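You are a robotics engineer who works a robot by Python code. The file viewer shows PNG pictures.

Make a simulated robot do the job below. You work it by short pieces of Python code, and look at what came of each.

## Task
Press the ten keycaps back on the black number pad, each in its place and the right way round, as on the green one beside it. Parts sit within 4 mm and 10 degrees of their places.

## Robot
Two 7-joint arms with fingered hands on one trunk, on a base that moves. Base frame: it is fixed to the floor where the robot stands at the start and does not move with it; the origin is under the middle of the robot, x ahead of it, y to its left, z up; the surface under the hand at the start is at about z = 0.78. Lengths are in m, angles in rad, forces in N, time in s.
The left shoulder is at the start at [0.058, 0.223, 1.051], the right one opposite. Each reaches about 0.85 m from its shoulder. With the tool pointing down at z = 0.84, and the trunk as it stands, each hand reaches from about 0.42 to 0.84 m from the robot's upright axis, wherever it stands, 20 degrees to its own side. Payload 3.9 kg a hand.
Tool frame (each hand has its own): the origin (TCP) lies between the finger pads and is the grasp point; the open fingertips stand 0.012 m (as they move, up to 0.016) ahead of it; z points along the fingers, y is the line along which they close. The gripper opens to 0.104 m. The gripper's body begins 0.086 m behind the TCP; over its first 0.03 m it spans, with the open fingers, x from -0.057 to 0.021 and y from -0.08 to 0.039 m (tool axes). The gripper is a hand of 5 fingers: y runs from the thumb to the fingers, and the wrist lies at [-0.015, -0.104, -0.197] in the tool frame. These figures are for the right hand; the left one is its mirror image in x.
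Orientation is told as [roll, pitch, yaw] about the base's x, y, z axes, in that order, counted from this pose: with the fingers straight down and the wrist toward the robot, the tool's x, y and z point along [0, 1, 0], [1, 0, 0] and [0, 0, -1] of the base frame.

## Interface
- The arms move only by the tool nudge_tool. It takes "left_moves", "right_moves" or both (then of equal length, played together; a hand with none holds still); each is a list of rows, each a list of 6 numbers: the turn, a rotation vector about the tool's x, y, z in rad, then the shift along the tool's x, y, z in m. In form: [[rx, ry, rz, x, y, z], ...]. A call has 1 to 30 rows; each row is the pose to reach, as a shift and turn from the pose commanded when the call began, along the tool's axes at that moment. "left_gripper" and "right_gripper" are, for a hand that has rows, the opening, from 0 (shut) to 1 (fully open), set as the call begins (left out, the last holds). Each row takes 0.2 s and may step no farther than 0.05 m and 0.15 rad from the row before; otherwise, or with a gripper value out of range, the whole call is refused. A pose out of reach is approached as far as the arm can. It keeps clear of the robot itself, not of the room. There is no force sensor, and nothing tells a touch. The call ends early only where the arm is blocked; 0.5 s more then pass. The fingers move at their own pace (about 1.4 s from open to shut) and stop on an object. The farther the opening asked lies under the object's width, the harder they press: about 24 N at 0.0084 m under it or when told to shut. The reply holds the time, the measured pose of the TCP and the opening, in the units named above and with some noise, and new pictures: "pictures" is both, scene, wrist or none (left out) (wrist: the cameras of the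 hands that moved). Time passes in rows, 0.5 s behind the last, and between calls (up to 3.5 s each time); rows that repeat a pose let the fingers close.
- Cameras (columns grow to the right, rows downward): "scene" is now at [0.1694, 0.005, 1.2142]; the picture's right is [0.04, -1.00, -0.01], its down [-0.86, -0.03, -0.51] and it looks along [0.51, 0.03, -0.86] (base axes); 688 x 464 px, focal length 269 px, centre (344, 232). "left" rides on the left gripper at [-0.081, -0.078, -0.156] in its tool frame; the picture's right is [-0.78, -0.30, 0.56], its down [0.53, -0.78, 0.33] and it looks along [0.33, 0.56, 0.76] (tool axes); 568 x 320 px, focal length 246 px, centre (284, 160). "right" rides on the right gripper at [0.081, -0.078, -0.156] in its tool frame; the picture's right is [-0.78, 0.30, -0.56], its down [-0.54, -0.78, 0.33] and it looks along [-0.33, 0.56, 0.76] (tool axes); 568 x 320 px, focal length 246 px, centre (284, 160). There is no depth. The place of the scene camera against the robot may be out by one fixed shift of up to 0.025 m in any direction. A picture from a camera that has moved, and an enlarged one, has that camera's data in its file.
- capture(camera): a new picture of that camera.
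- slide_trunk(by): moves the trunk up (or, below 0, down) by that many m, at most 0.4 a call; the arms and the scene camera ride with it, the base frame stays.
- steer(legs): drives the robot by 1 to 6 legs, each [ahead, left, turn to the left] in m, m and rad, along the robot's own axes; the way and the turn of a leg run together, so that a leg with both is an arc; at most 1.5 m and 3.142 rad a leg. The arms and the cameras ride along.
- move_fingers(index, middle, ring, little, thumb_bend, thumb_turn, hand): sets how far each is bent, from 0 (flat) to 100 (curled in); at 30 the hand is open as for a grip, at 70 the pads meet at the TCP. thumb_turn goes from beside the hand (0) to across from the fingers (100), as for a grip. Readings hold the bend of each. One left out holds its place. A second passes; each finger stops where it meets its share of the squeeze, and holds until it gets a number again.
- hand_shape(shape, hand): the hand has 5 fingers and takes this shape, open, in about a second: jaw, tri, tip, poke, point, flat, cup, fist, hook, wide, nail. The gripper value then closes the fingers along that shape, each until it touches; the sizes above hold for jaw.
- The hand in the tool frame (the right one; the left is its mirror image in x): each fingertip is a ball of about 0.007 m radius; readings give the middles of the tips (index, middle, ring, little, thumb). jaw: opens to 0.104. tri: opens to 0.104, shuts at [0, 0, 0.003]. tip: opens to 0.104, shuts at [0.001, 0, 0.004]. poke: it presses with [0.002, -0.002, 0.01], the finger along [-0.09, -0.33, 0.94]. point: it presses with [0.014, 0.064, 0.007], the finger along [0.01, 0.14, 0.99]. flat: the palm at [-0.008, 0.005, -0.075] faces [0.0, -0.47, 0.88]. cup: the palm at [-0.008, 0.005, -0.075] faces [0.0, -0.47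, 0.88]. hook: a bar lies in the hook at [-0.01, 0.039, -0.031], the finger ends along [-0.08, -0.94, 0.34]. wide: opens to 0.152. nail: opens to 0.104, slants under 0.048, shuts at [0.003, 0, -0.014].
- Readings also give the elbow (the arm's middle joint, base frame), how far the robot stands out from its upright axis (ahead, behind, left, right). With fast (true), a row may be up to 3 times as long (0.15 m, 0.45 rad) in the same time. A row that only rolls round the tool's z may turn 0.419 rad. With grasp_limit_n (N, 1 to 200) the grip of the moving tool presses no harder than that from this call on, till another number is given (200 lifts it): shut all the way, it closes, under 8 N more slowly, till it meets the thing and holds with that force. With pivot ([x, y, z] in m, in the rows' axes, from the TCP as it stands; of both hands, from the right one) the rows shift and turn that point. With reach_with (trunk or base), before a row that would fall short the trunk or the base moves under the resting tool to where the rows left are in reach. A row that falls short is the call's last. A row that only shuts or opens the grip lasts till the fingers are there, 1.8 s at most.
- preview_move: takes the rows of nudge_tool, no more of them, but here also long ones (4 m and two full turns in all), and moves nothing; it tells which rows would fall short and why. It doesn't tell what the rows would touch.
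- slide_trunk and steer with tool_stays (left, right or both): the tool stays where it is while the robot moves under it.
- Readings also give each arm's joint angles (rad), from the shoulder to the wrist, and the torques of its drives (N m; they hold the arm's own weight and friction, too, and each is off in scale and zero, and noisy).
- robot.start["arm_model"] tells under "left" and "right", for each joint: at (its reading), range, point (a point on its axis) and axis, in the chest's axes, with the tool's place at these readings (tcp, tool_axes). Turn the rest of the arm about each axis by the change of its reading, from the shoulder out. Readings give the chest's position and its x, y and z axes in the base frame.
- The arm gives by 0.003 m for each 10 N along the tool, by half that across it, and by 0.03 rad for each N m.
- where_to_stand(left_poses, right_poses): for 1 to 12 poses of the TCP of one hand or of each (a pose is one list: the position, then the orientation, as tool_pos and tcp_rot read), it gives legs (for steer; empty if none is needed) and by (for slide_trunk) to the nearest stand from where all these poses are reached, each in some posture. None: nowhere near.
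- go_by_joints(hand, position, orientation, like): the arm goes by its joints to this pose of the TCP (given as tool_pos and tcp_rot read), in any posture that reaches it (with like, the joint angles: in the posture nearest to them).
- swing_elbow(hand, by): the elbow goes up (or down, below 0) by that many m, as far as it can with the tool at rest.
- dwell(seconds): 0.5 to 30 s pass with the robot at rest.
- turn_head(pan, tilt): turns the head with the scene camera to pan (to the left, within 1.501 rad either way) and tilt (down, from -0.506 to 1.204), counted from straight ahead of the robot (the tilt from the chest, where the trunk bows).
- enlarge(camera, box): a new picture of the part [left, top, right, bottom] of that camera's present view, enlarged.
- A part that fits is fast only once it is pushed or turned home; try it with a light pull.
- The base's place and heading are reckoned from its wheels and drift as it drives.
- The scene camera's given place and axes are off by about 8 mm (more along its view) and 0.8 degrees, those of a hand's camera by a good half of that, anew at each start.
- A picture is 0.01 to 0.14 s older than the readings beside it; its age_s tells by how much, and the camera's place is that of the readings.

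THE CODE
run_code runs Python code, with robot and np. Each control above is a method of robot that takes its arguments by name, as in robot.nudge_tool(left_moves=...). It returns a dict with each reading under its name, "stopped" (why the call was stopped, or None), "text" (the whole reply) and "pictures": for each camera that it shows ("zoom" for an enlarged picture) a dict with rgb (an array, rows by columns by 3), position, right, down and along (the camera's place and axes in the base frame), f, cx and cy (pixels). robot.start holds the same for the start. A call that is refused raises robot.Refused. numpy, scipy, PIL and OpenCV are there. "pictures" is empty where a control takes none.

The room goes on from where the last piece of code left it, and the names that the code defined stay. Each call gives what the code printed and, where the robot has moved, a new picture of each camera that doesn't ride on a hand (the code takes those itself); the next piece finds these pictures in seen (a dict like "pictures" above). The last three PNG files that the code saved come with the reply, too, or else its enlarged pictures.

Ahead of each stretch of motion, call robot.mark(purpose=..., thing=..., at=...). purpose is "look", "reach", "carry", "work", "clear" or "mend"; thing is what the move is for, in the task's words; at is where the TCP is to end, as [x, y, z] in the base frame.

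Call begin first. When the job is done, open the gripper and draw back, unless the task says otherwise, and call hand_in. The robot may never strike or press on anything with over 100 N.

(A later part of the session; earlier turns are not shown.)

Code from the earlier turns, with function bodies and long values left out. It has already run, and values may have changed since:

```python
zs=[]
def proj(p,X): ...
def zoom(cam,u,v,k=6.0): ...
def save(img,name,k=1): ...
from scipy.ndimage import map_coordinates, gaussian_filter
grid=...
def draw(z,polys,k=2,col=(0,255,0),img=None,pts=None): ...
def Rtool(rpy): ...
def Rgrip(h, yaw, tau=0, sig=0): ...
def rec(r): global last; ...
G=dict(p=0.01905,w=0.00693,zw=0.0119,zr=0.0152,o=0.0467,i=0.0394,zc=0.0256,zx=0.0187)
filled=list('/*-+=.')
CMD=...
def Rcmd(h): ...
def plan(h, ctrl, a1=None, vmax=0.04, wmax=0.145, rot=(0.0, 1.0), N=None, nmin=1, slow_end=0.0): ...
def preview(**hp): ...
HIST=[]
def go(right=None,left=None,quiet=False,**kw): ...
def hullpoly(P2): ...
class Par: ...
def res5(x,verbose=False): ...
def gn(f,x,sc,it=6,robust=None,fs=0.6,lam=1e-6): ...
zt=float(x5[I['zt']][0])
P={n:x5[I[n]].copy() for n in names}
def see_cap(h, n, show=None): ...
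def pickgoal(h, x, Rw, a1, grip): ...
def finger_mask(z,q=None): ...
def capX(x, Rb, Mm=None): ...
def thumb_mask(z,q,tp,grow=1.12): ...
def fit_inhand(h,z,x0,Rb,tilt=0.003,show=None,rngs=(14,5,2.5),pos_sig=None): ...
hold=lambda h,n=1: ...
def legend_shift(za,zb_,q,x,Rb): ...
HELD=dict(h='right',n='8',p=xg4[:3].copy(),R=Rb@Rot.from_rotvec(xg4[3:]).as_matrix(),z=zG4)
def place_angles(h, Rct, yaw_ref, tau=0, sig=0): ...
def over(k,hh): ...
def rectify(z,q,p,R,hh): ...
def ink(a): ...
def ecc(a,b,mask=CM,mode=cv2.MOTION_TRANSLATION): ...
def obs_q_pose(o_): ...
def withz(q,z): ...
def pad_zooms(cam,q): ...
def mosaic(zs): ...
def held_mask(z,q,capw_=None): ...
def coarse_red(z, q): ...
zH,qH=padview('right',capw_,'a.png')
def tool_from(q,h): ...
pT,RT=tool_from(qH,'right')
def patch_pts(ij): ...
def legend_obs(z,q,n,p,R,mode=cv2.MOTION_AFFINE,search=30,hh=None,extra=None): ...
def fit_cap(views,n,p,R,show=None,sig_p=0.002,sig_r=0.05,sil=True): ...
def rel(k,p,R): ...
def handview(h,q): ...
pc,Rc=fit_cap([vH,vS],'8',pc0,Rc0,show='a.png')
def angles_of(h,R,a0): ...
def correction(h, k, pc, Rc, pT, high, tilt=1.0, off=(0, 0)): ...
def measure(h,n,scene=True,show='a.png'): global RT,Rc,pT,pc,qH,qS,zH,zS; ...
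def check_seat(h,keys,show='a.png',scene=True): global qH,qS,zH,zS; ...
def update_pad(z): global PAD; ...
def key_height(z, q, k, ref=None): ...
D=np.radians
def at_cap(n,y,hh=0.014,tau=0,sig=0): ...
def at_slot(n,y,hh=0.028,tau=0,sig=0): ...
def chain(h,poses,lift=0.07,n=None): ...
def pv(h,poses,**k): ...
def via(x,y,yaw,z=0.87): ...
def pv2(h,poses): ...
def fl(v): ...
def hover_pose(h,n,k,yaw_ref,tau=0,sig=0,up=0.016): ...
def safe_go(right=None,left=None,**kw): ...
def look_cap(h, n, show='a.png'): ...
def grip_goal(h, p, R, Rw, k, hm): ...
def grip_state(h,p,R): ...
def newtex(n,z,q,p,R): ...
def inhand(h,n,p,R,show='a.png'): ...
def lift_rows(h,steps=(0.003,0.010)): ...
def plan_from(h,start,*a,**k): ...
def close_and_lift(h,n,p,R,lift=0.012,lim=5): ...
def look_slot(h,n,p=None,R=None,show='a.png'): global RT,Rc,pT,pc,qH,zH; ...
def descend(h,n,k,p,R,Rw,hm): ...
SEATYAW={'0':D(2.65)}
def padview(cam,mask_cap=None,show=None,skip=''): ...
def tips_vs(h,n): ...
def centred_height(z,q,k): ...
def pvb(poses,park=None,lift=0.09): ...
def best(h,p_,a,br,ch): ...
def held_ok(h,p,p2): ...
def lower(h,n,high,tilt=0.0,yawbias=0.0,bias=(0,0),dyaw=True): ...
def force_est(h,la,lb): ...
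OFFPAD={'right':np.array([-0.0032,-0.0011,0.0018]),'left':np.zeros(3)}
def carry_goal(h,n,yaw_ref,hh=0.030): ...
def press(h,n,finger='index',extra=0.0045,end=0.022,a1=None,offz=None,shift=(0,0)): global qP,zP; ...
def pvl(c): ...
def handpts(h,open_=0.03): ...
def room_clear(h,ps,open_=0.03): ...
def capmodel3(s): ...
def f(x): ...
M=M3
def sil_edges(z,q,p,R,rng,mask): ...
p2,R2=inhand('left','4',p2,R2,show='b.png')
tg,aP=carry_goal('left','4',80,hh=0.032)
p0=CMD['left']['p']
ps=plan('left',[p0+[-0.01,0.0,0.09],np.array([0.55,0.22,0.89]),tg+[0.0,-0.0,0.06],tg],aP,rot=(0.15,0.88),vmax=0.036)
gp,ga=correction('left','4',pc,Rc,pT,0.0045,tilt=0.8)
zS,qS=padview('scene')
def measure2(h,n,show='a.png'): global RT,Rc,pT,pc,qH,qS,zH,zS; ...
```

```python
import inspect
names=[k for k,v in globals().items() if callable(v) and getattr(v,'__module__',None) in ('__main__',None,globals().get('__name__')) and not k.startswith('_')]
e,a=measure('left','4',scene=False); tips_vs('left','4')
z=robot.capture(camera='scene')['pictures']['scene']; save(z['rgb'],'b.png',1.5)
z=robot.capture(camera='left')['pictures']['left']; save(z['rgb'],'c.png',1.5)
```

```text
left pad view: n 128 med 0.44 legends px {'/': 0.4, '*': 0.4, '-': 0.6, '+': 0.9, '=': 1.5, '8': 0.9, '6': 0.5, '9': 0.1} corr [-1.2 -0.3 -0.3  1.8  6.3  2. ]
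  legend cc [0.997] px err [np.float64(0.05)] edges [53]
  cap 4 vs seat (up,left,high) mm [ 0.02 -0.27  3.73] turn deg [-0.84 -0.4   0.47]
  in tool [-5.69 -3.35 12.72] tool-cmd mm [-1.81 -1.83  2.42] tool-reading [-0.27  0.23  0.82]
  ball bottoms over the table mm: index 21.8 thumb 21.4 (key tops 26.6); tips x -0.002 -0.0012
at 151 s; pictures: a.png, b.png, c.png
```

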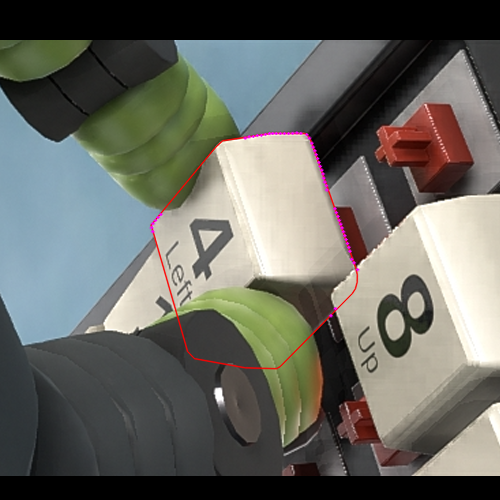

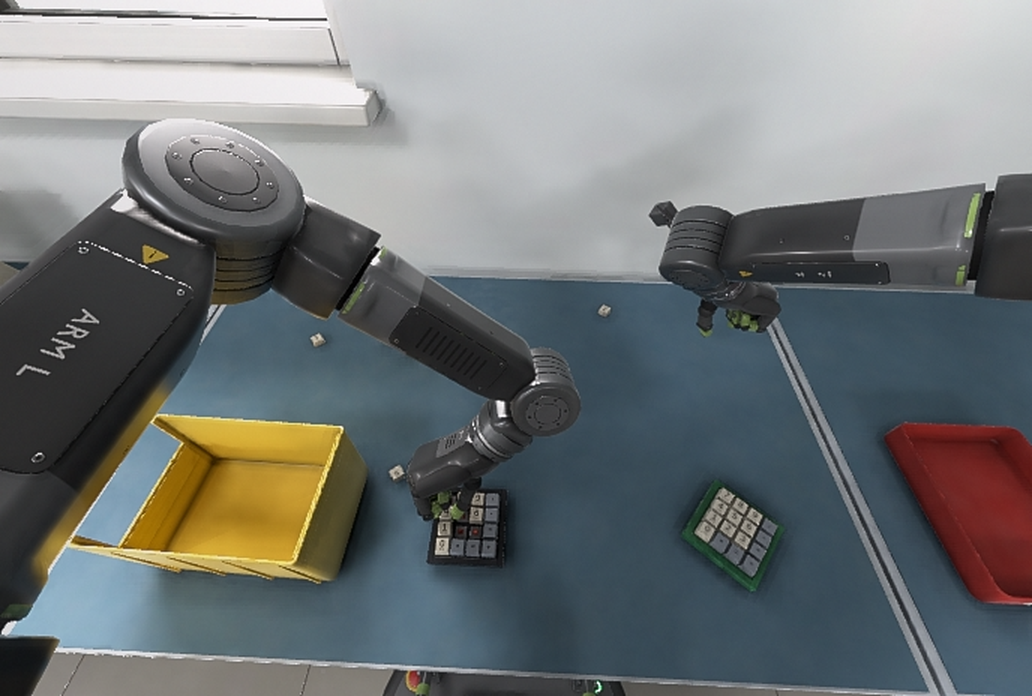

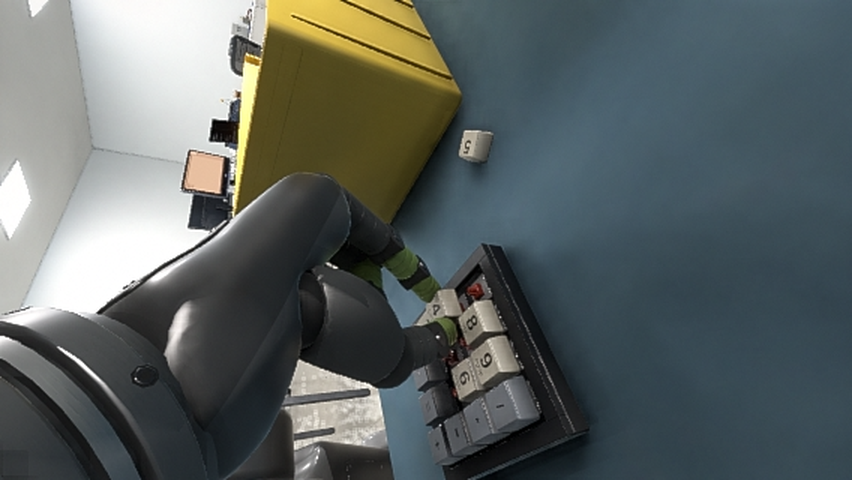

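```python
robot.mark(purpose='carry',thing='keycap 4',at=fl(CMD['left']['p']))
r=go(left=hold('left',1),left_gripper=0.21)
e,a=look_slot('left','4',over('4',G['zb']+0.0015),Rc); tips_vs('left','4')
print(np.round(last['left_fingertips'],4))
```

```text
left t 153.0 rows 1 cmd [0.3733 0.2335 0.8119] [81.6 26.6  3.2] err mm [-1.5 -2.2  1.5] mrad [ 1. -6.  3.] gap 0.0222 tips [0.0001, 0.018, 0.0042] [-0.0001, -0.019, 0.0027] 
   q [1.672, 0.009, -2.222, 1.735, 1.979, -1.614, 2.993] chest [0.084, 0.194, 1.1716]
left pad view: n 121 med 0.56 legends px {'/': 0.5, '*': 0.3, '-': 0.4, '+': 0.5, '=': 1.1, '8': 0.8, '1': 1.0, '6': 0.6, '9': 0.2} corr [-1.  -0.3 -0.3  1.5  5.4  2.6]
  legend cc [0.995] px err [np.float64(0.07)] edges [92]
  cap 4 vs seat (up,left,high) mm [ 0.4  -0.22  1.17] turn deg [-0.3  -0.25  0.71]
  if centred along the ray: [0.   0.01 0.84]
  ball bottoms over the table mm: index 24.2 thumb 22.3 (key tops 26.6); tips x 0.0001 -0.0001
[[ 0.0001  0.018   0.0042]
 [ 0.0078 -0.0042 -0.05  ]
 [ 0.0253 -0.0062 -0.0576]
 [ 0.0374 -0.0068 -0.063 ]
 [-0.0001 -0.019   0.0027]]
at 153 s; pictures: scene, a.png
```

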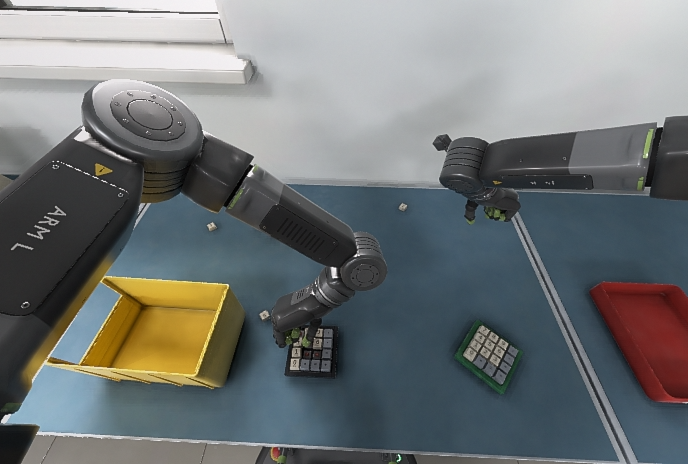

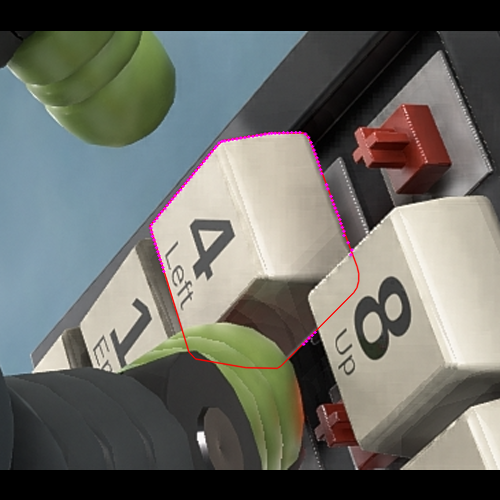

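```python
press('left','4',finger='index',extra=0.0045,shift=(0,0.001))
e,a=look_slot('left','4',over('4',G['zb']),Rc)
SEATYAW['4']=a[2]; print(centred_height(zH,qH,'4'))
```

```text
left pad view: n 121 med 0.23 legends px {'/': 0.4, '*': 0.3, '-': 0.4, '+': 0.5, '8': 0.5, '6': 0.3, '9': 0.1} corr [-1.8  0.  -0.3  2.8  7.6  1.5]
  pressing: tip over the bottomed top (up,left,high) mm [0.3 1.7 0.7] arm gave mm 4.6 force (array([ 0.4,  4.4, 15.1]), np.float64(17.7)) [-0.0021  0.0038  0.0038] [ 0.     -0.0071  0.0034]
left pad view: n 175 med 0.47 legends px {'/': 0.6, '*': 0.3, '-': 0.2, '+': 0.2, '=': 0.5, '.': 0.9, '8': 0.6, '1': 0.7, '6': 0.4, '9': 0.2} corr [-1.8  0.2  1.2  0.8  3.8  0.5]
  legend cc [0.995] px err [np.float64(0.16)] edges [133]
  cap 4 vs seat (up,left,high) mm [ 0.46 -0.26  0.25] turn deg [-0.21 -0.22 -0.11]
  if centred along the ray: [ 0.02  0.02 -0.2 ]
(np.float64(-0.15), -0.2, 0.3, 0.99)
at 157 s; pictures: scene, c.png, a.png
```

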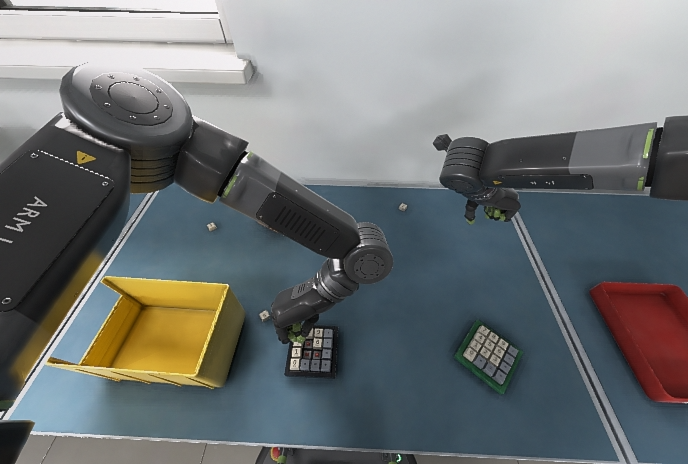

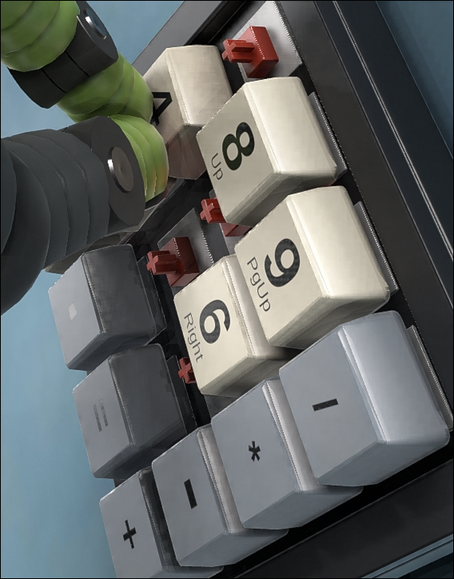

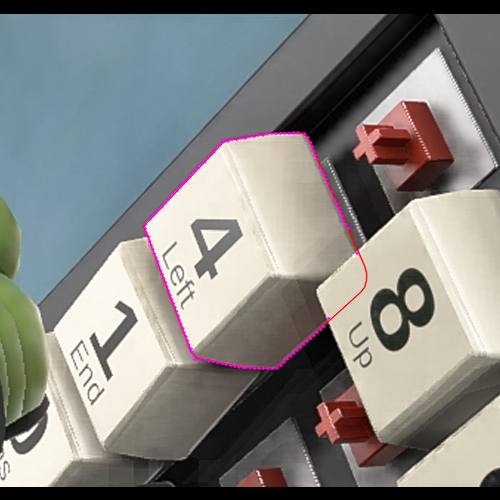

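```python
filled.append('4'); print(filled); print(names)
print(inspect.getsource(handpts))
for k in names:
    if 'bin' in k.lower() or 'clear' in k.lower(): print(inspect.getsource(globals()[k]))
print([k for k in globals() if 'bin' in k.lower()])
print(P)
```

```text
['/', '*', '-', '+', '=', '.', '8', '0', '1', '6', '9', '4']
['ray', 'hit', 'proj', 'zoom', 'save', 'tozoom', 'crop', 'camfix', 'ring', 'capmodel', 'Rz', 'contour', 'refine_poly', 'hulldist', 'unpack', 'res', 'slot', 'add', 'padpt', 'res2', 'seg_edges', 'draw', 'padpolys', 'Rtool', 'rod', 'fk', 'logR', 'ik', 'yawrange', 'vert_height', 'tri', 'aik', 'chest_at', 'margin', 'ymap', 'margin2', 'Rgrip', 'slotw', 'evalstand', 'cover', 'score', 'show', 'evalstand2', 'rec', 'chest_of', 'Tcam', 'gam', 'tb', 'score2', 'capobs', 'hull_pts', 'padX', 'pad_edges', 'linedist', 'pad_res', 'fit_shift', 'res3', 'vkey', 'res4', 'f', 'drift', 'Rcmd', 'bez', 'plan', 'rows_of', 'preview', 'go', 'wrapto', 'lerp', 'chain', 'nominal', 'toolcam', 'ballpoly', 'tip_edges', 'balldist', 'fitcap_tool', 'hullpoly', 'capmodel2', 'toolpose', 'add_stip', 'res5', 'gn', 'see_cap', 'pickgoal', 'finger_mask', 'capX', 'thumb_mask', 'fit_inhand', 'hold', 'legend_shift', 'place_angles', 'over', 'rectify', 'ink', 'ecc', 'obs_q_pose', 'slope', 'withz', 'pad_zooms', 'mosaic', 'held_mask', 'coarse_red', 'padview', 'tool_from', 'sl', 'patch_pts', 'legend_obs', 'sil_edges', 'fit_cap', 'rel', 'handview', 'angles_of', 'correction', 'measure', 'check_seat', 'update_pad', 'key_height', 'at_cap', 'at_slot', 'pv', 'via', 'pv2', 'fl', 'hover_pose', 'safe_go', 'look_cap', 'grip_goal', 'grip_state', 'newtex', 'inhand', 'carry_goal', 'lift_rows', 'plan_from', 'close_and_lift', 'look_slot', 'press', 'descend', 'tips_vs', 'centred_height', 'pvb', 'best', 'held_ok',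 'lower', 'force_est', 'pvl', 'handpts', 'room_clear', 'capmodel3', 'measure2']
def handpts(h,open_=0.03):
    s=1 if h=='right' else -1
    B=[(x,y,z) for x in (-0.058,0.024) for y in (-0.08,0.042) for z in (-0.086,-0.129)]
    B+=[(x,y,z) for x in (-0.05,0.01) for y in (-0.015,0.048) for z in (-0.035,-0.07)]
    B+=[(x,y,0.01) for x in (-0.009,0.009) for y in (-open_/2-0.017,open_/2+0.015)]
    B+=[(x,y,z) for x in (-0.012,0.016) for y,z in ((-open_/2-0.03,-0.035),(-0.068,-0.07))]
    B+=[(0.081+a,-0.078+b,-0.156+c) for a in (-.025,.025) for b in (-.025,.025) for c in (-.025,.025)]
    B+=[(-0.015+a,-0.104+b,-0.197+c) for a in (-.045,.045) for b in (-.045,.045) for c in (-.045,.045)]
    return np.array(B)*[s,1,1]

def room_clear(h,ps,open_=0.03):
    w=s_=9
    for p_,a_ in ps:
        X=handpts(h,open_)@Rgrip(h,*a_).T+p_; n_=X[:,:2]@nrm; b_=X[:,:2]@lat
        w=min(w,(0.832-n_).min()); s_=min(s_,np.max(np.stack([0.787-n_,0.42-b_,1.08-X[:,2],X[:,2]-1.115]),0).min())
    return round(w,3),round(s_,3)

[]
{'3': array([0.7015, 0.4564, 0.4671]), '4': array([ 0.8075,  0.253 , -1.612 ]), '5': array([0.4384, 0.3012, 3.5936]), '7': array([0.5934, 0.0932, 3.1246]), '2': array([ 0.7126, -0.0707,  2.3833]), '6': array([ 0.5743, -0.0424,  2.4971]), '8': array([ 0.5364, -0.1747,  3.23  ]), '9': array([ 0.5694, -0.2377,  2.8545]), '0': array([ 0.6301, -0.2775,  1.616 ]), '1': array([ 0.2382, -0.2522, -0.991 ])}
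at 157 s; pictures: none, as the robot has not moved
```

```python
BIN=np.array([[0.454,0.34],[0.313,0.373],[0.36,0.613],[0.50,0.58]])
def polydist(X,Pg):
    d=[];ins=np.ones(len(X),bool); sgn=np.sign(np.cross(Pg[1]-Pg[0],Pg[2]-Pg[1]))
    for i in range(len(Pg)):
        a,b=Pg[i],Pg[(i+1)%len(Pg)]; t=np.clip(((X-a)@(b-a))/((b-a)@(b-a)),0,1); d.append(np.linalg.norm(X-a-t[:,None]*(b-a),axis=1)); ins&=(np.cross(b-a,X-a)*sgn>0)
    return np.min(d,0)*np.where(ins,-1,1)
def bin_clear(h,ps,open_=0.03):
    out=[]
    for p_,a_ in ps:
        X=handpts(h,open_)@Rgrip(h,*a_).T+p_; d=polydist(X[:,:2],BIN); dz=X[:,2]-0.906
        out.append(np.where((d>0)&(dz>0),np.hypot(d,dz),np.maximum(d,dz)).min())
    return np.round(out,3)
hp_,ha=hover_pose('left','3',3,-63,tau=0,sig=6); print(hp_,np.degrees(ha),CMD['left'])
p0=CMD['left']['p']
ps=plan('left',[p0+[0.03,-0.02,0.07],np.array([0.62,0.22,0.92]),hp_+[0,0,.10],hp_],ha,rot=(.03,.92))
print(bin_clear('left',ps),room_clear('left',ps)); pv2('left',ps)
print(np.array([p for p,a in ps]).round(3))
```

```text
[0.7015 0.4568 0.8105] [-63.2378   0.       6.    ] {'p': array([0.3715, 0.2284, 0.8382]), 'a': array([1.4235, 0.464 , 0.0553])}
[0.081 0.083 0.079 0.073 0.067 0.065 0.076 0.078 0.079 0.09  0.094 0.099 0.103 0.109 0.101 0.096 0.092 0.087 0.084 0.074 0.07 ] (np.float64(0.146), np.float64(0.107))
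21 every row is in reach
[[0.376 0.226 0.846]
 [0.383 0.224 0.854]
 [0.397 0.223 0.865]
 [0.415 0.223 0.875]
 [0.436 0.226 0.883]
 [0.459 0.231 0.89 ]
 [0.483 0.239 0.895]
 [0.508 0.25  0.899]
 [0.533 0.263 0.902]
 [0.558 0.279 0.903]
 [0.581 0.296 0.903]
 [0.604 0.316 0.901]
 [0.624 0.337 0.898]
 [0.643 0.358 0.893]
 [0.659 0.379 0.886]
 [0.673 0.4   0.878]
 [0.684 0.419 0.868]
 [0.692 0.435 0.855]
 [0.698 0.447 0.841]
 [0.701 0.456 0.819]
 [0.701 0.457 0.811]]
at 157 s; pictures: scene
```

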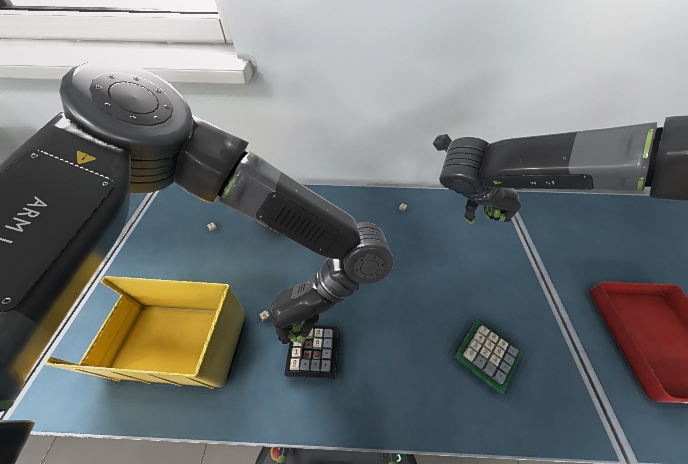

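```python
robot.mark(purpose='reach',thing='keycap 3',at=fl(hp_-[0,0,0.016]))
r=safe_go(left=ps,left_gripper=0.28)
p,R,Rw,z,q=look_cap('left','3'); newtex('3',z,q,p,R); e=grip_state('left',p,R)
print('cap world',np.array(last['left_tool_pos'])+Rw@p,np.degrees(np.arctan2(*(Rw@R[:,0])[[1,0]])))
zs=zoom('scene',314,351); update_pad(zs); save(zs['rgb'],'b.png',1)
```

```text
left t 162.9 rows 21 cmd [0.7015 0.4568 0.8105] [-63.2   0.    6. ] err mm [ 1.1 -2.7  0.1] mrad [-2. -0.  1.] gap 0.0292 tips [0.0003, 0.0219, 0.0034] [0.0004, -0.0232, 0.0032] 
   q [1.328, 0.998, -1.693, 1.145, 2.356, -0.757, -1.253] chest [0.0857, 0.1961, 1.1693]
in tool mm [ 1.65 -4.94 29.  ] turn deg (cap axes) [0.01 0.01 0.02] n 133 med 0.09
  expected [ 0.1 -5.8 29.8] legend cc 0.967
  pads middle in cap axes mm [-1.83 -2.2  25.73]
cap world [0.7032 0.4565 0.7812] 26.785600581544113
Traceback (most recent call last):
  File "code105", line 5, in <module>
    zs=zoom('scene',314,351); update_pad(zs); save(zs['rgb'],'b.png',1)
                              ~~~~~~~~~~^^^^
  File "code48", line 4, in update_pad
    q=camfix(z,C['scene']+np.array([0,0.0002,0.00015,-0.0001,-0.0001,-0.0002])); q1=dict(q); d=coarse_red(z,q); q1['cx']+=d[0]; q1['cy']+=d[1]
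                                                                                               ~~~~~~~~~~^^^^^
  File "code39", line 35, in coarse_red
    if k not in filled: cv2.fillConvexPoly(m,np.round(hullpoly(proj(q,padX(PAD,np.vstack([np.c_[slot(k,G['p'])+SQ*[.0028,.0034],np.full(4,h_)] for h_ in (.0122,.0155)]))))).astype(np.int32),1)
                                                                                                ~~~~^^^^^^^^^^
  File "code7", line 4, in slot
    def slot(k,p): r,c=grid[k]; return np.array([(1.5-r)*p,(1.5-c)*p])
                       ~~~~^^^
KeyError: 'ray'
at 163 s; pictures: scene, a.png
```

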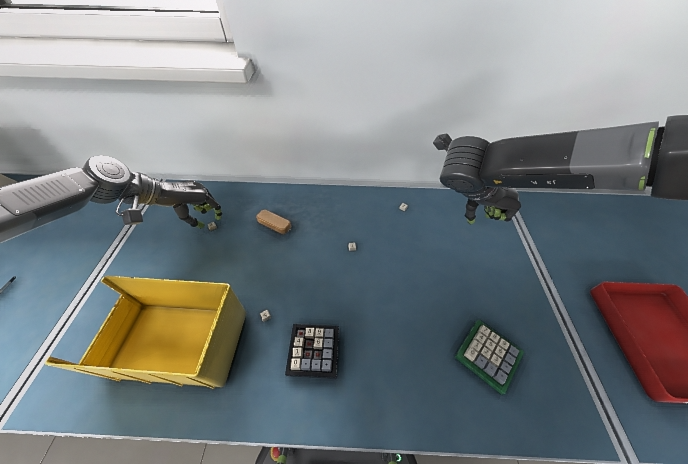

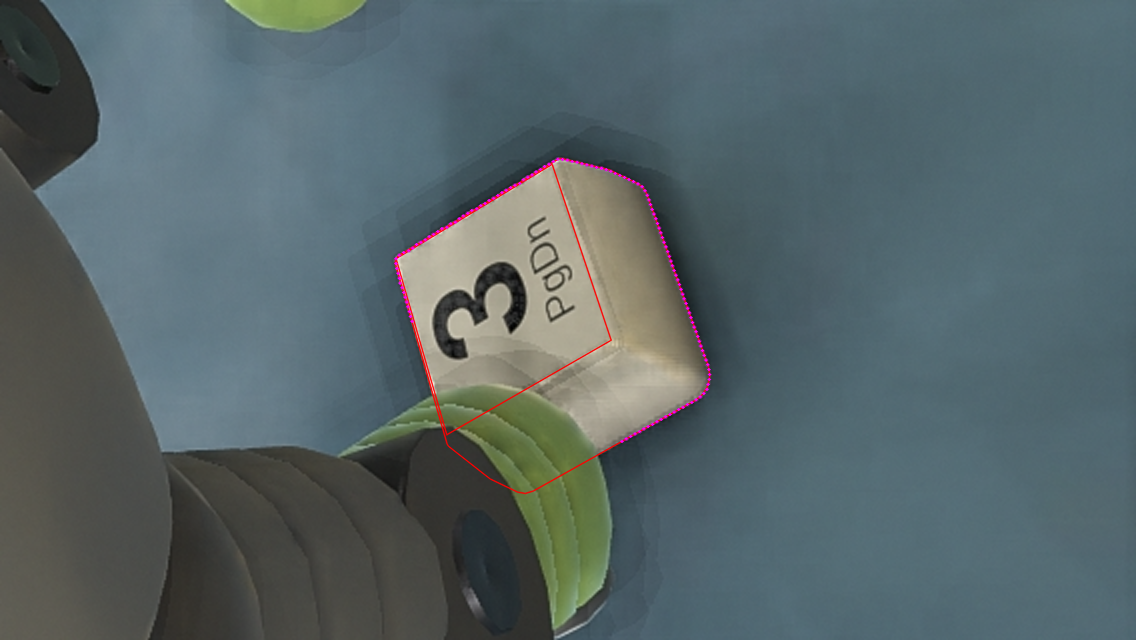

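```python
fn_names=names
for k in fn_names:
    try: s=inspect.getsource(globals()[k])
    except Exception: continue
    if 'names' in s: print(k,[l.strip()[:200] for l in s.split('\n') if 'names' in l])
print(grid)
```

```text
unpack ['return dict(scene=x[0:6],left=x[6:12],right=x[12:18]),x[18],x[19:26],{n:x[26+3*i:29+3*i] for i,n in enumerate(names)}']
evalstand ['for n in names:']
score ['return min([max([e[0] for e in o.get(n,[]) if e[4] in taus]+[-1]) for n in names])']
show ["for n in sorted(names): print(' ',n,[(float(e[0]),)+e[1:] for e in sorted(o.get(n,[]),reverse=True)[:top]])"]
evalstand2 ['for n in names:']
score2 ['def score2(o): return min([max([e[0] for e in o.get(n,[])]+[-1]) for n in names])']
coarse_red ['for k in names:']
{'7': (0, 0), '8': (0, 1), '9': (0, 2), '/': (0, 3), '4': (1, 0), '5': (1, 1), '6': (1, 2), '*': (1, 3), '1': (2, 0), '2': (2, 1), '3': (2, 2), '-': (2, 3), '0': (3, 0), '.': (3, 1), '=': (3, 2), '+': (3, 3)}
at 163 s; pictures: none, as the robot has not moved
```

```python
names=list('0123456789')
zs=zoom('scene',314,351); update_pad(zs); save(zs['rgb'],'b.png',1)
def descend(h,n,k,p,R,Rw,hm,op=None):
    up=Rw@R[:,0]; P[n][2]=np.arctan2(up[1],up[0])
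    gp,ga=grip_goal(h,p,R,Rw,k,hm)
    go(**{h:plan(h,[gp+[0,0,0.010],gp],ga,vmax=0.010,rot=(0,0.6),nmin=3)},**({} if op is None else {h+'_gripper':op}))
    p,R,Rw,z,q=look_cap(h,n); e=grip_state(h,p,R); newtex(n,z,q,p,R); return p,R,Rw,e
p,R,Rw,e=descend('left','3',3,p,R,Rw,0.0105,op=0.21)
```

```text
pad moved mm [-0.09 -0.09] deg -0.01 med 0.14
left t 164.3 rows 4 cmd [0.7021 0.4596 0.7953] [-63.2   0.    6. ] err mm [-1.2 -2.7 -0.2] mrad [-2. -0.  1.] gap 0.0226 tips [-0.0006, 0.0177, 0.0037] [-0.0002, -0.0191, 0.0027] 
   q [1.297, 0.977, -1.7, 1.101, 2.402, -0.749, -1.312] chest [0.0842, 0.1958, 1.1731]
in tool mm [ 0.31 -0.02 14.62] turn deg (cap axes) [-0.    0.    0.01] n 136 med 0.09
  expected [ 0.3 -0.9 14.7] legend cc 0.972
  pads middle in cap axes mm [-0.5   1.15 10.91]
at 164 s; pictures: scene, b.png, a.png
```

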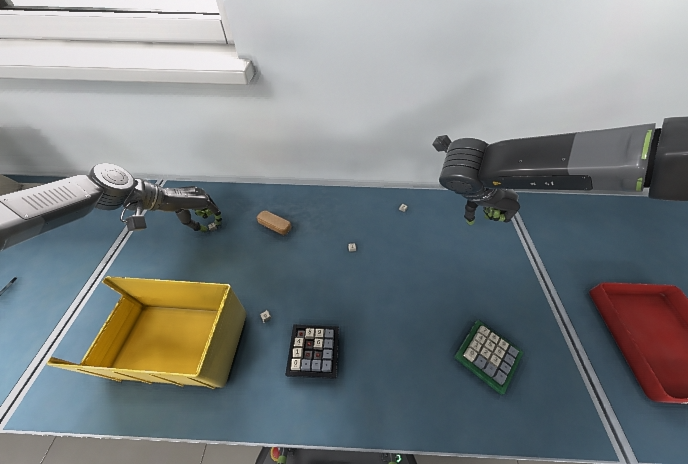

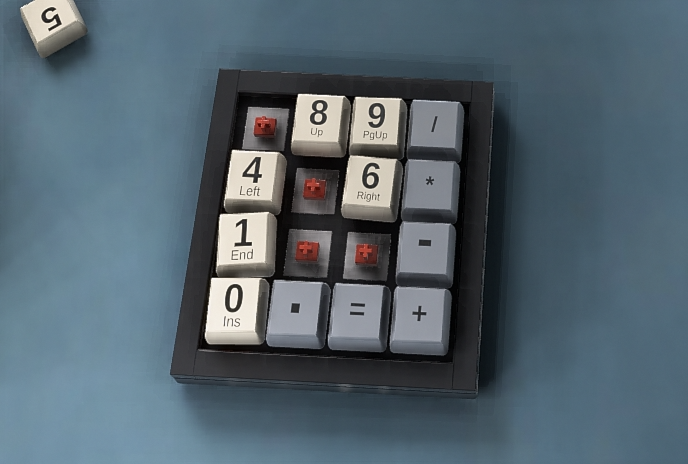

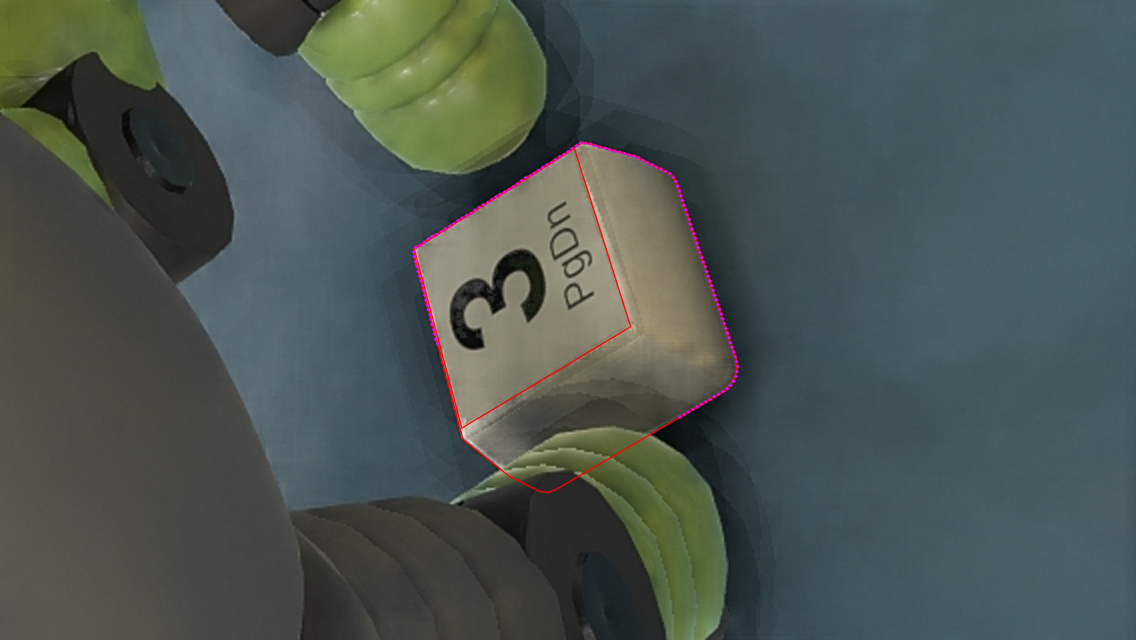

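```python
def close_and_lift(h,n,p,R,lift=0.012,lim=5,d=(0,0,0)):
    c=(CMD[h]['p']+np.array(d),CMD[h]['a'].copy()); p=p-Rcmd(h).T@np.array(d)
    r=go(**{h:[c,c],h+'_gripper':0.0},grasp_limit_n=lim,quiet=True); print('closed: gap',r[h+'_finger_gap'],r[h+'_fingertips'][0],r[h+'_fingertips'][4],r[h+'_bend'])
    p2,R2=inhand(h,n,p,R,show='b.png')
    r=go(**{h:lift_rows(h,(lift*0.2,lift*0.6,lift))},quiet=True); print('lifted: gap',r[h+'_finger_gap'],r[h+'_fingertips'][0],r[h+'_fingertips'][4],r[h+'_bend'])
    return inhand(h,n,p2,R2,show='c.png')
p2,R2=close_and_lift('left','3',p,R,d=(0,0,-0.0007)); print(held_ok('left',p,p2),HELD['n'],HELD['p'])
```

```text
closed: gap 0.011 [-0.0012, 0.0117, 0.0041] [-0.0004, -0.0149, 0.0032] [66.0, 97.0, 99.0, 100.0, 65.0, 100.0]
  legend cc [0.977] px err [np.float64(0.04)] edges [67]
  in tool [ 0.28 -2.32 14.49] turned deg [-0.1  0.  -1.5] lean [-0.2  0.2]
  pads middle in cap axes mm [-0.45 -1.19 11.02]
lifted: gap 0.0077 [-0.0027, 0.0051, 0.0021] [0.0, -0.0085, 0.0022] [71.0, 99.0, 100.0, 100.0, 67.0, 100.0]
  legend cc [None] px err [None] edges [14]
  in tool [ 0.28 -2.01 14.37] turned deg [-0.  -0.1 -1.3] lean [-0.1  0. ]
  pads middle in cap axes mm [-0.42 -0.89 10.87]
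True 3 [ 0.0003 -0.002   0.0144]
at 167 s; pictures: scene, b.png, c.png
```

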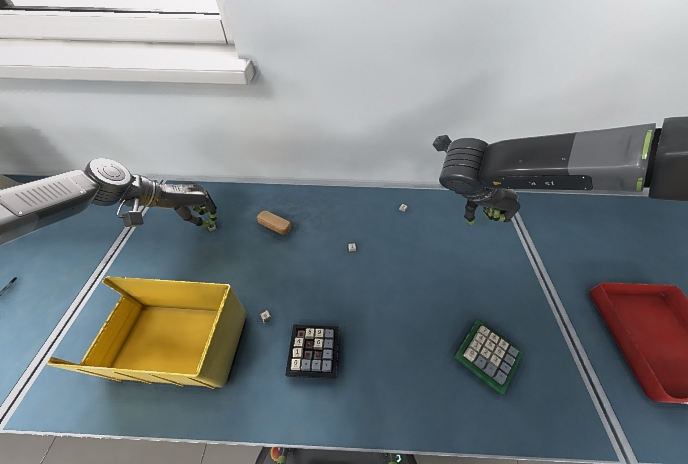

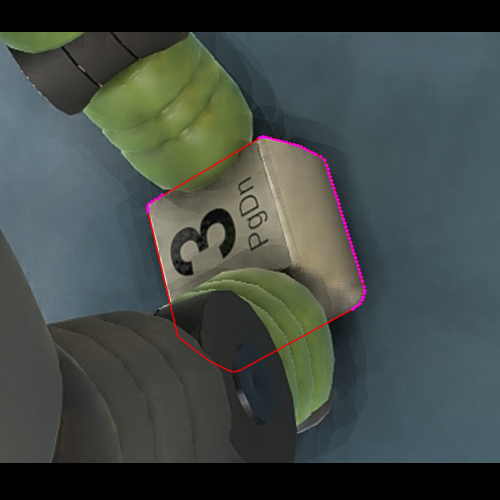

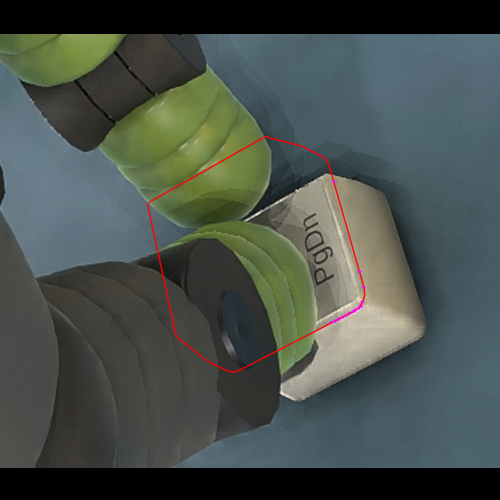

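```python
robot.mark(purpose='mend',thing='keycap 3',at=fl(CMD['left']['p']-[0,0,0.013]))
a=CMD['left']['a'].copy(); a[2]=D(3.0)
r=go(left=[(CMD['left']['p'].copy(),a)],left_gripper=0.21)
P['3'][:2]=np.array([0.7018,0.4573])
p,R,Rw,z,q=look_cap('left','3'); e=grip_state('left',p,R)
print('cap world',np.array(last['left_tool_pos'])+Rw@p,np.degrees(np.arctan2(*(Rw@R[:,0])[[1,0]])))
```

```text
left t 167.8 rows 1 cmd [0.7021 0.4596 0.8066] [-63.2   0.    3. ] err mm [ 1.  -2.4  1.2] mrad [-2.  2.  1.] gap 0.0206 tips [0.0, 0.0179, 0.0034] [0.0002, -0.0186, 0.002] 
   q [1.361, 0.974, -1.744, 1.122, 2.323, -0.77, -1.211] chest [0.0844, 0.1956, 1.1731]
in tool mm [-0.57 -1.86 25.97] turn deg (cap axes) [ 0.01 -0.01 -1.81] n 135 med 0.08
  expected [-1.  -2.1 27.4] legend cc 0.987
  pads middle in cap axes mm [ 0.46 -0.65 22.39]
cap world [0.7023 0.4573 0.7818] 24.971414335921448
at 168 s; pictures: scene, a.png
```

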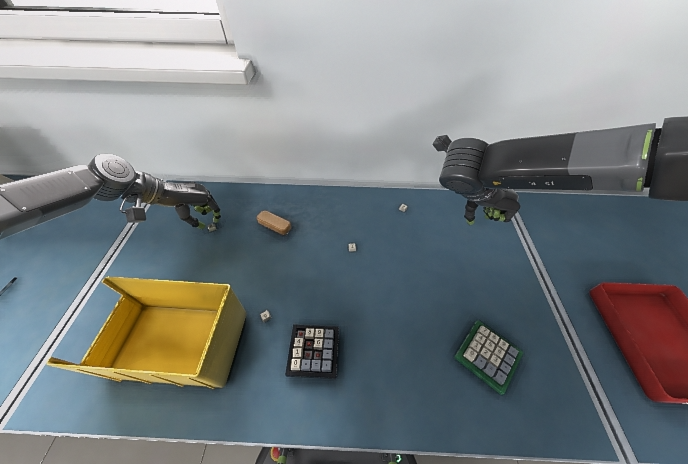

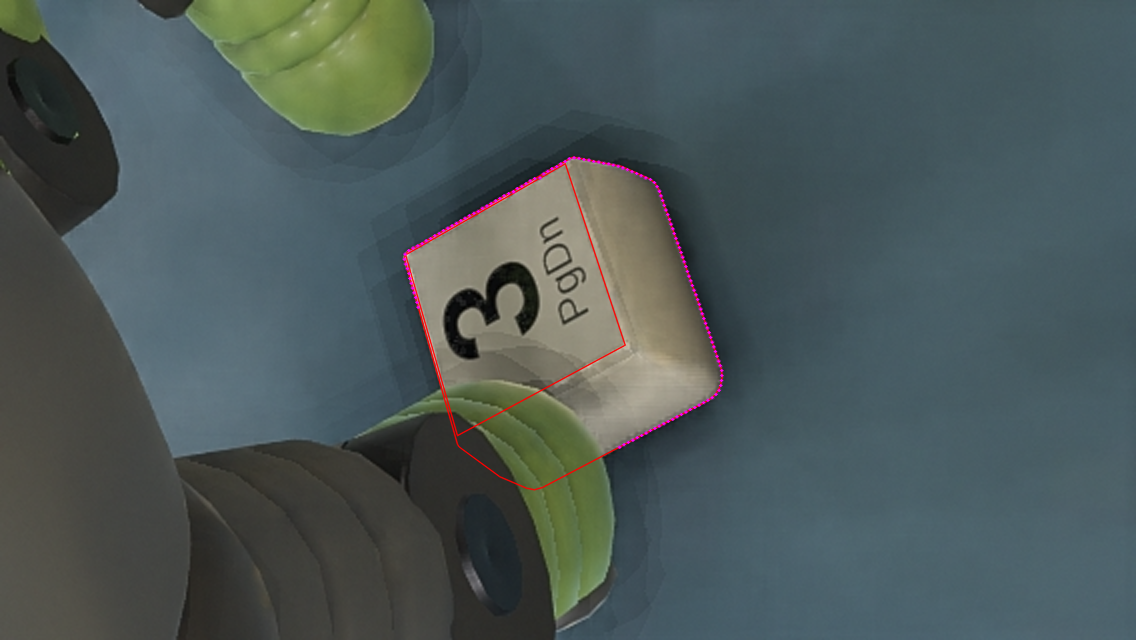

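```python
l0=last
p,R,Rw,e=descend('left','3',3,p,R,Rw,0.0095); print(force_est('left',l0,last))
```

```text
left t 168.8 rows 3 cmd [0.7014 0.46   0.7937] [-65.1   0.    3. ] err mm [-0.7 -2.4  0.7] mrad [-3.  4.  3.] gap 0.0212 tips [0.0, 0.0179, 0.0034] [0.0002, -0.0186, 0.002] 
   q [1.321, 0.951, -1.717, 1.075, 2.344, -0.794, -1.276] chest [0.0843, 0.1958, 1.1731]
in tool mm [ 0.03 -0.28 13.59] turn deg (cap axes) [-0.01 -0.01  0.06] n 136 med 0.13
  expected [ 0.9 -0.  14. ] legend cc 0.989
  pads middle in cap axes mm [-0.18  0.25  9.94]
(array([-0.3,  0.3,  0.6]), np.float64(0.2))
at 169 s; pictures: scene, a.png
```

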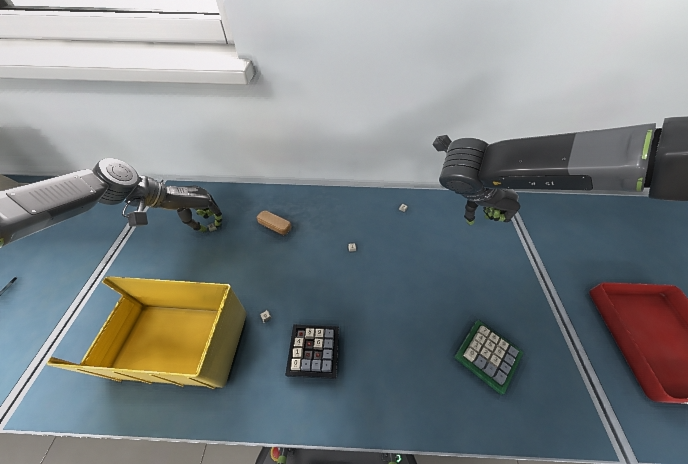

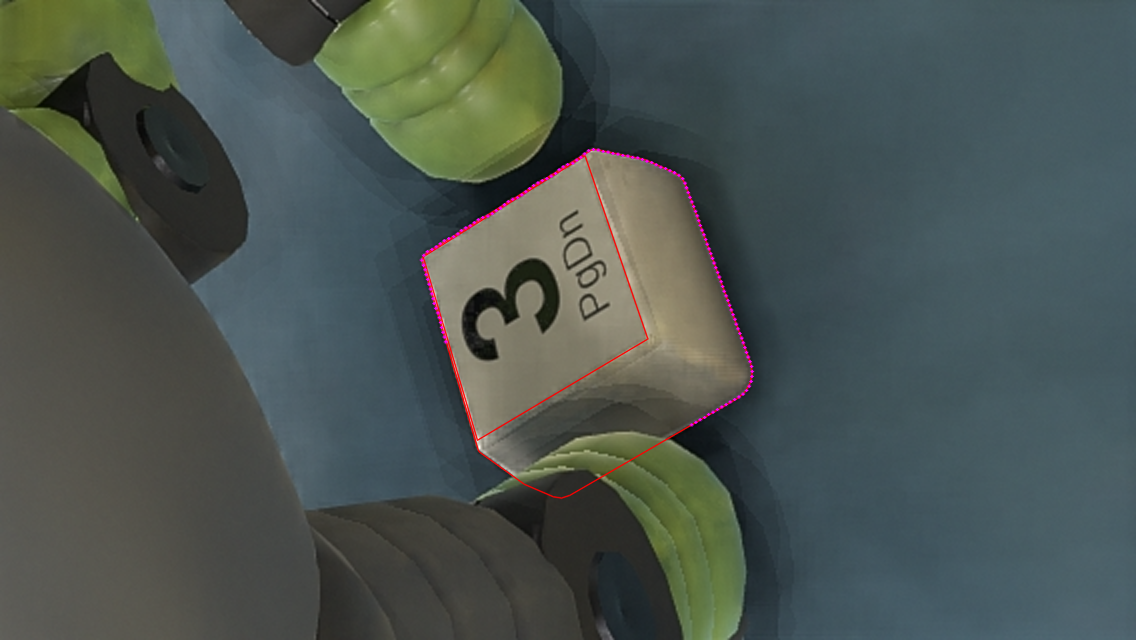

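```python
robot.mark(purpose='reach',thing='keycap 3',at=fl(CMD['left']['p']))
p2,R2=close_and_lift('left','3',p,R,d=(0,0,-0.0003)); print(held_ok('left',p,p2),HELD['n'],HELD['p'])
```

```text
closed: gap 0.0091 [-0.001, 0.0117, 0.0034] [0.0001, -0.0144, 0.0029] [65.0, 97.0, 99.0, 99.0, 66.0, 100.0]
  legend cc [0.985] px err [np.float64(0.09)] edges [70]
  in tool [-0.11 -1.13 13.95] turned deg [-0.2  0.  -1.9] lean [-0.1  0.2]
  pads middle in cap axes mm [-0.02 -0.63 10.34]
lifted: gap 0.009 [-0.001, 0.0117, 0.0034] [0.0001, -0.0144, 0.0029] [65.0, 100.0, 100.0, 100.0, 66.0, 100.0]
  legend cc [0.981] px err [np.float64(0.08)] edges [72]
  in tool [-0.19 -1.13 14.03] turned deg [-0.8 -0.1  0.3] lean [-0.5  0.9]
  pads middle in cap axes mm [ 0.09 -0.77 10.41]
True 3 [-0.0002 -0.0011  0.014 ]
at 171 s; pictures: scene, b.png, c.png
```

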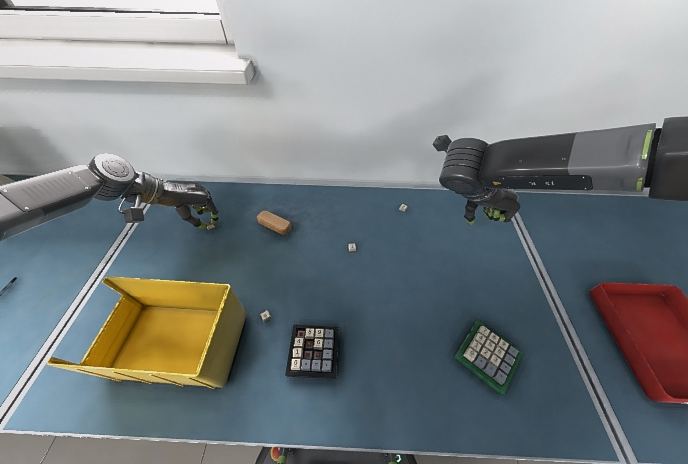

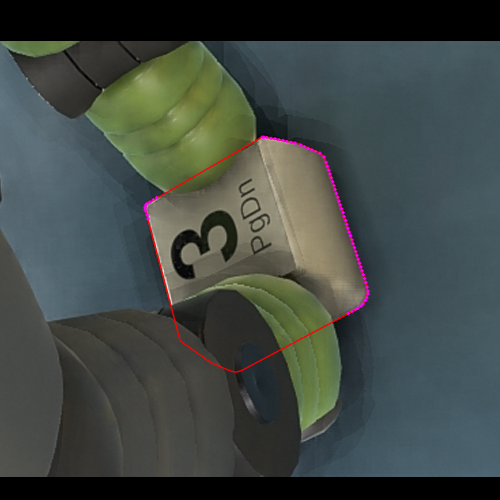

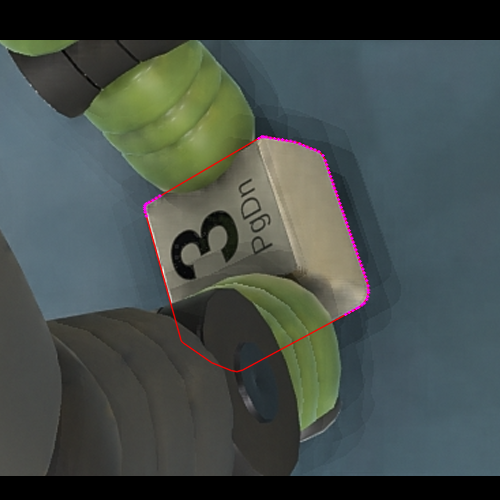

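```python
tg,aP=carry_goal('left','3',-99.5); p0=CMD['left']['p'].copy(); print(tg,np.degrees(aP))
ps=plan('left',[p0+[0,0,.075],np.array([0.60,0.26,0.90]),tg+[0.0,0,.065],tg],aP,rot=(.03,.88),vmax=.036)
bc=bin_clear('left',ps); print(bc,room_clear('left',ps)); print(np.array([p for p,a in ps]).round(3))
assert bc.min()>0.035
robot.mark(purpose='carry',thing='keycap 3',at=fl(tg-[0,0,0.009]))
r=safe_go(left=ps)
e,a=measure2('left','3'); tips_vs('left','3')
```

```text
[0.3466 0.1964 0.8239] [-97.8025   0.       3.    ]
[0.077 0.086 0.092 0.094 0.095 0.097 0.093 0.073 0.05  0.038 0.046 0.054 0.062 0.07  0.07  0.062] (np.float64(0.145), np.float64(0.115))
[[0.701 0.459 0.814]
 [0.694 0.448 0.834]
 [0.677 0.423 0.852]
 [0.655 0.396 0.864]
 [0.631 0.371 0.872]
 [0.605 0.346 0.877]
 [0.578 0.323 0.88 ]
 [0.55  0.301 0.882]
 [0.52  0.28  0.882]
 [0.49  0.261 0.88 ]
 [0.459 0.243 0.877]
 [0.427 0.227 0.872]
 [0.395 0.213 0.864]
 [0.364 0.202 0.85 ]
 [0.348 0.197 0.832]
 [0.347 0.196 0.824]]
left t 175.4 rows 16 cmd [0.3466 0.1964 0.8239] [-97.8   0.    3. ] err mm [-0.5 -1.2  1.6] mrad [-8.  5.  3.] gap 0.009 tips [-0.001, 0.0117, 0.0034] [-0.0012, -0.0142, 0.003] 
   q [1.412, 0.794, -2.007, 2.33, 0.929, -0.569, 0.187] chest [0.0835, 0.1961, 1.1731]
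left pad view: n 187 med 0.15 legends px {'+': 0.5, '=': 0.8, '.': 0.8, '0': 0.9, '1': 0.7, '4': 0.2} corr [ 0.9  1.1 -1.2  2.4  2.6 -0.9]
scene pad view: n 29 med 0.18 legends px {'+': 0.2, '=': 0.2, '0': 0.3} corr [ 0.1  0.1 -0.2 -0.1 -0.  -0.1]
  legend cc [0.994, None] px err [np.float64(0.21), None] edges [64, 22]
  cap 3 vs seat (up,left,high) mm [-0.96 -0.71 14.41] turn deg [-1.73  0.67  2.98]
  in tool [-0.49 -0.94 14.82] tool-cmd mm [-1.64 -2.24  1.83]
  ball bottoms over the table mm: index 35.9 thumb 33.4 (key tops 26.6); tips x -0.001 -0.0012
at 175 s; pictures: scene, a.png
```

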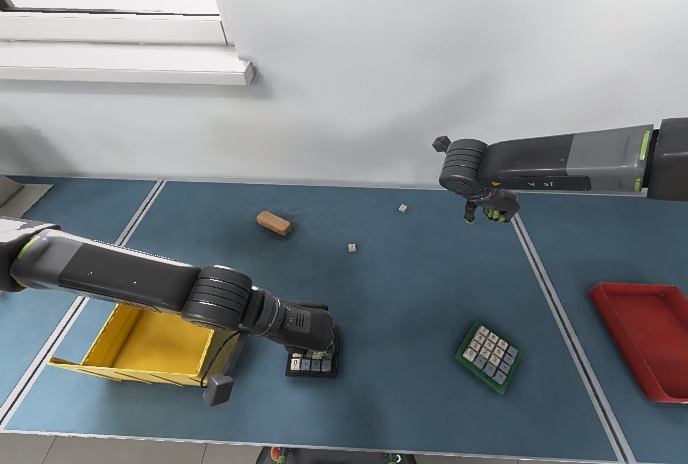

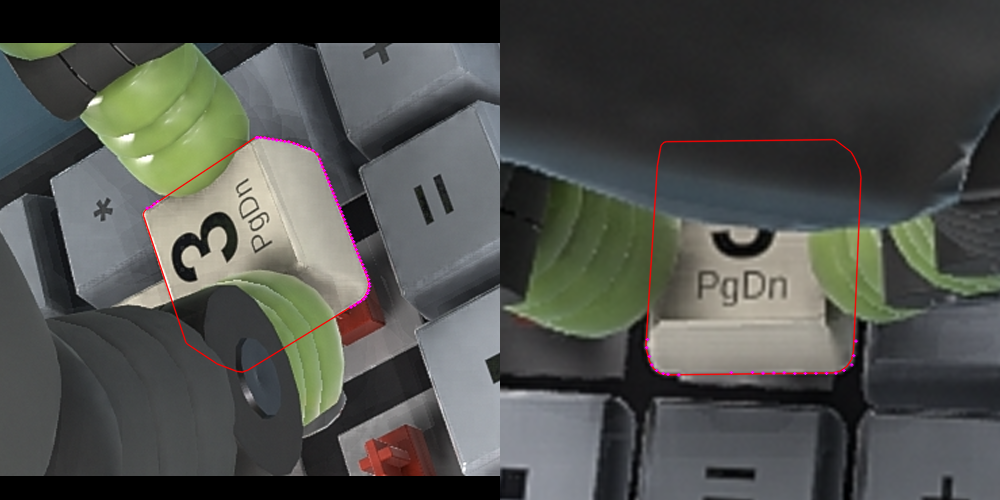

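```python
l0=last
r=lower('left','3',0.0042,tilt=0.0)
e,a=measure2('left','3'); tips_vs('left','3'); print(force_est('left',l0,last))
```

```text
step mm [  1.1   0.5 -10.2] deg [-3. -0.  0.]
left pad view: n 134 med 0.14 legends px {'*': 0.5, '+': 0.3, '=': 0.5, '.': 0.9, '0': 0.9, '1': 0.4, '4': 0.4} corr [-0.   1.4 -0.8  2.2  1.  -2.4]
scene pad view: n 21 med 0.22 legends px {'+': 0.1, '=': 0.2, '0': 0.3} corr [ 0.1  0.1 -0.2 -0.1 -0.  -0.1]
  legend cc [0.99, None] px err [np.float64(0.15), None] edges [64, 20]
  cap 3 vs seat (up,left,high) mm [0.85 0.78 4.89] turn deg [ 1.03  0.4  -1.06]
  in tool [-0.25 -1.08 14.38] tool-cmd mm [-0.97 -1.76  2.1 ]
  ball bottoms over the table mm: index 25.9 thumb 23.5 (key tops 26.6); tips x -0.001 -0.0012
(array([0. , 0.5, 2.9]), np.float64(2.4))
at 177 s; pictures: scene, a.png
```

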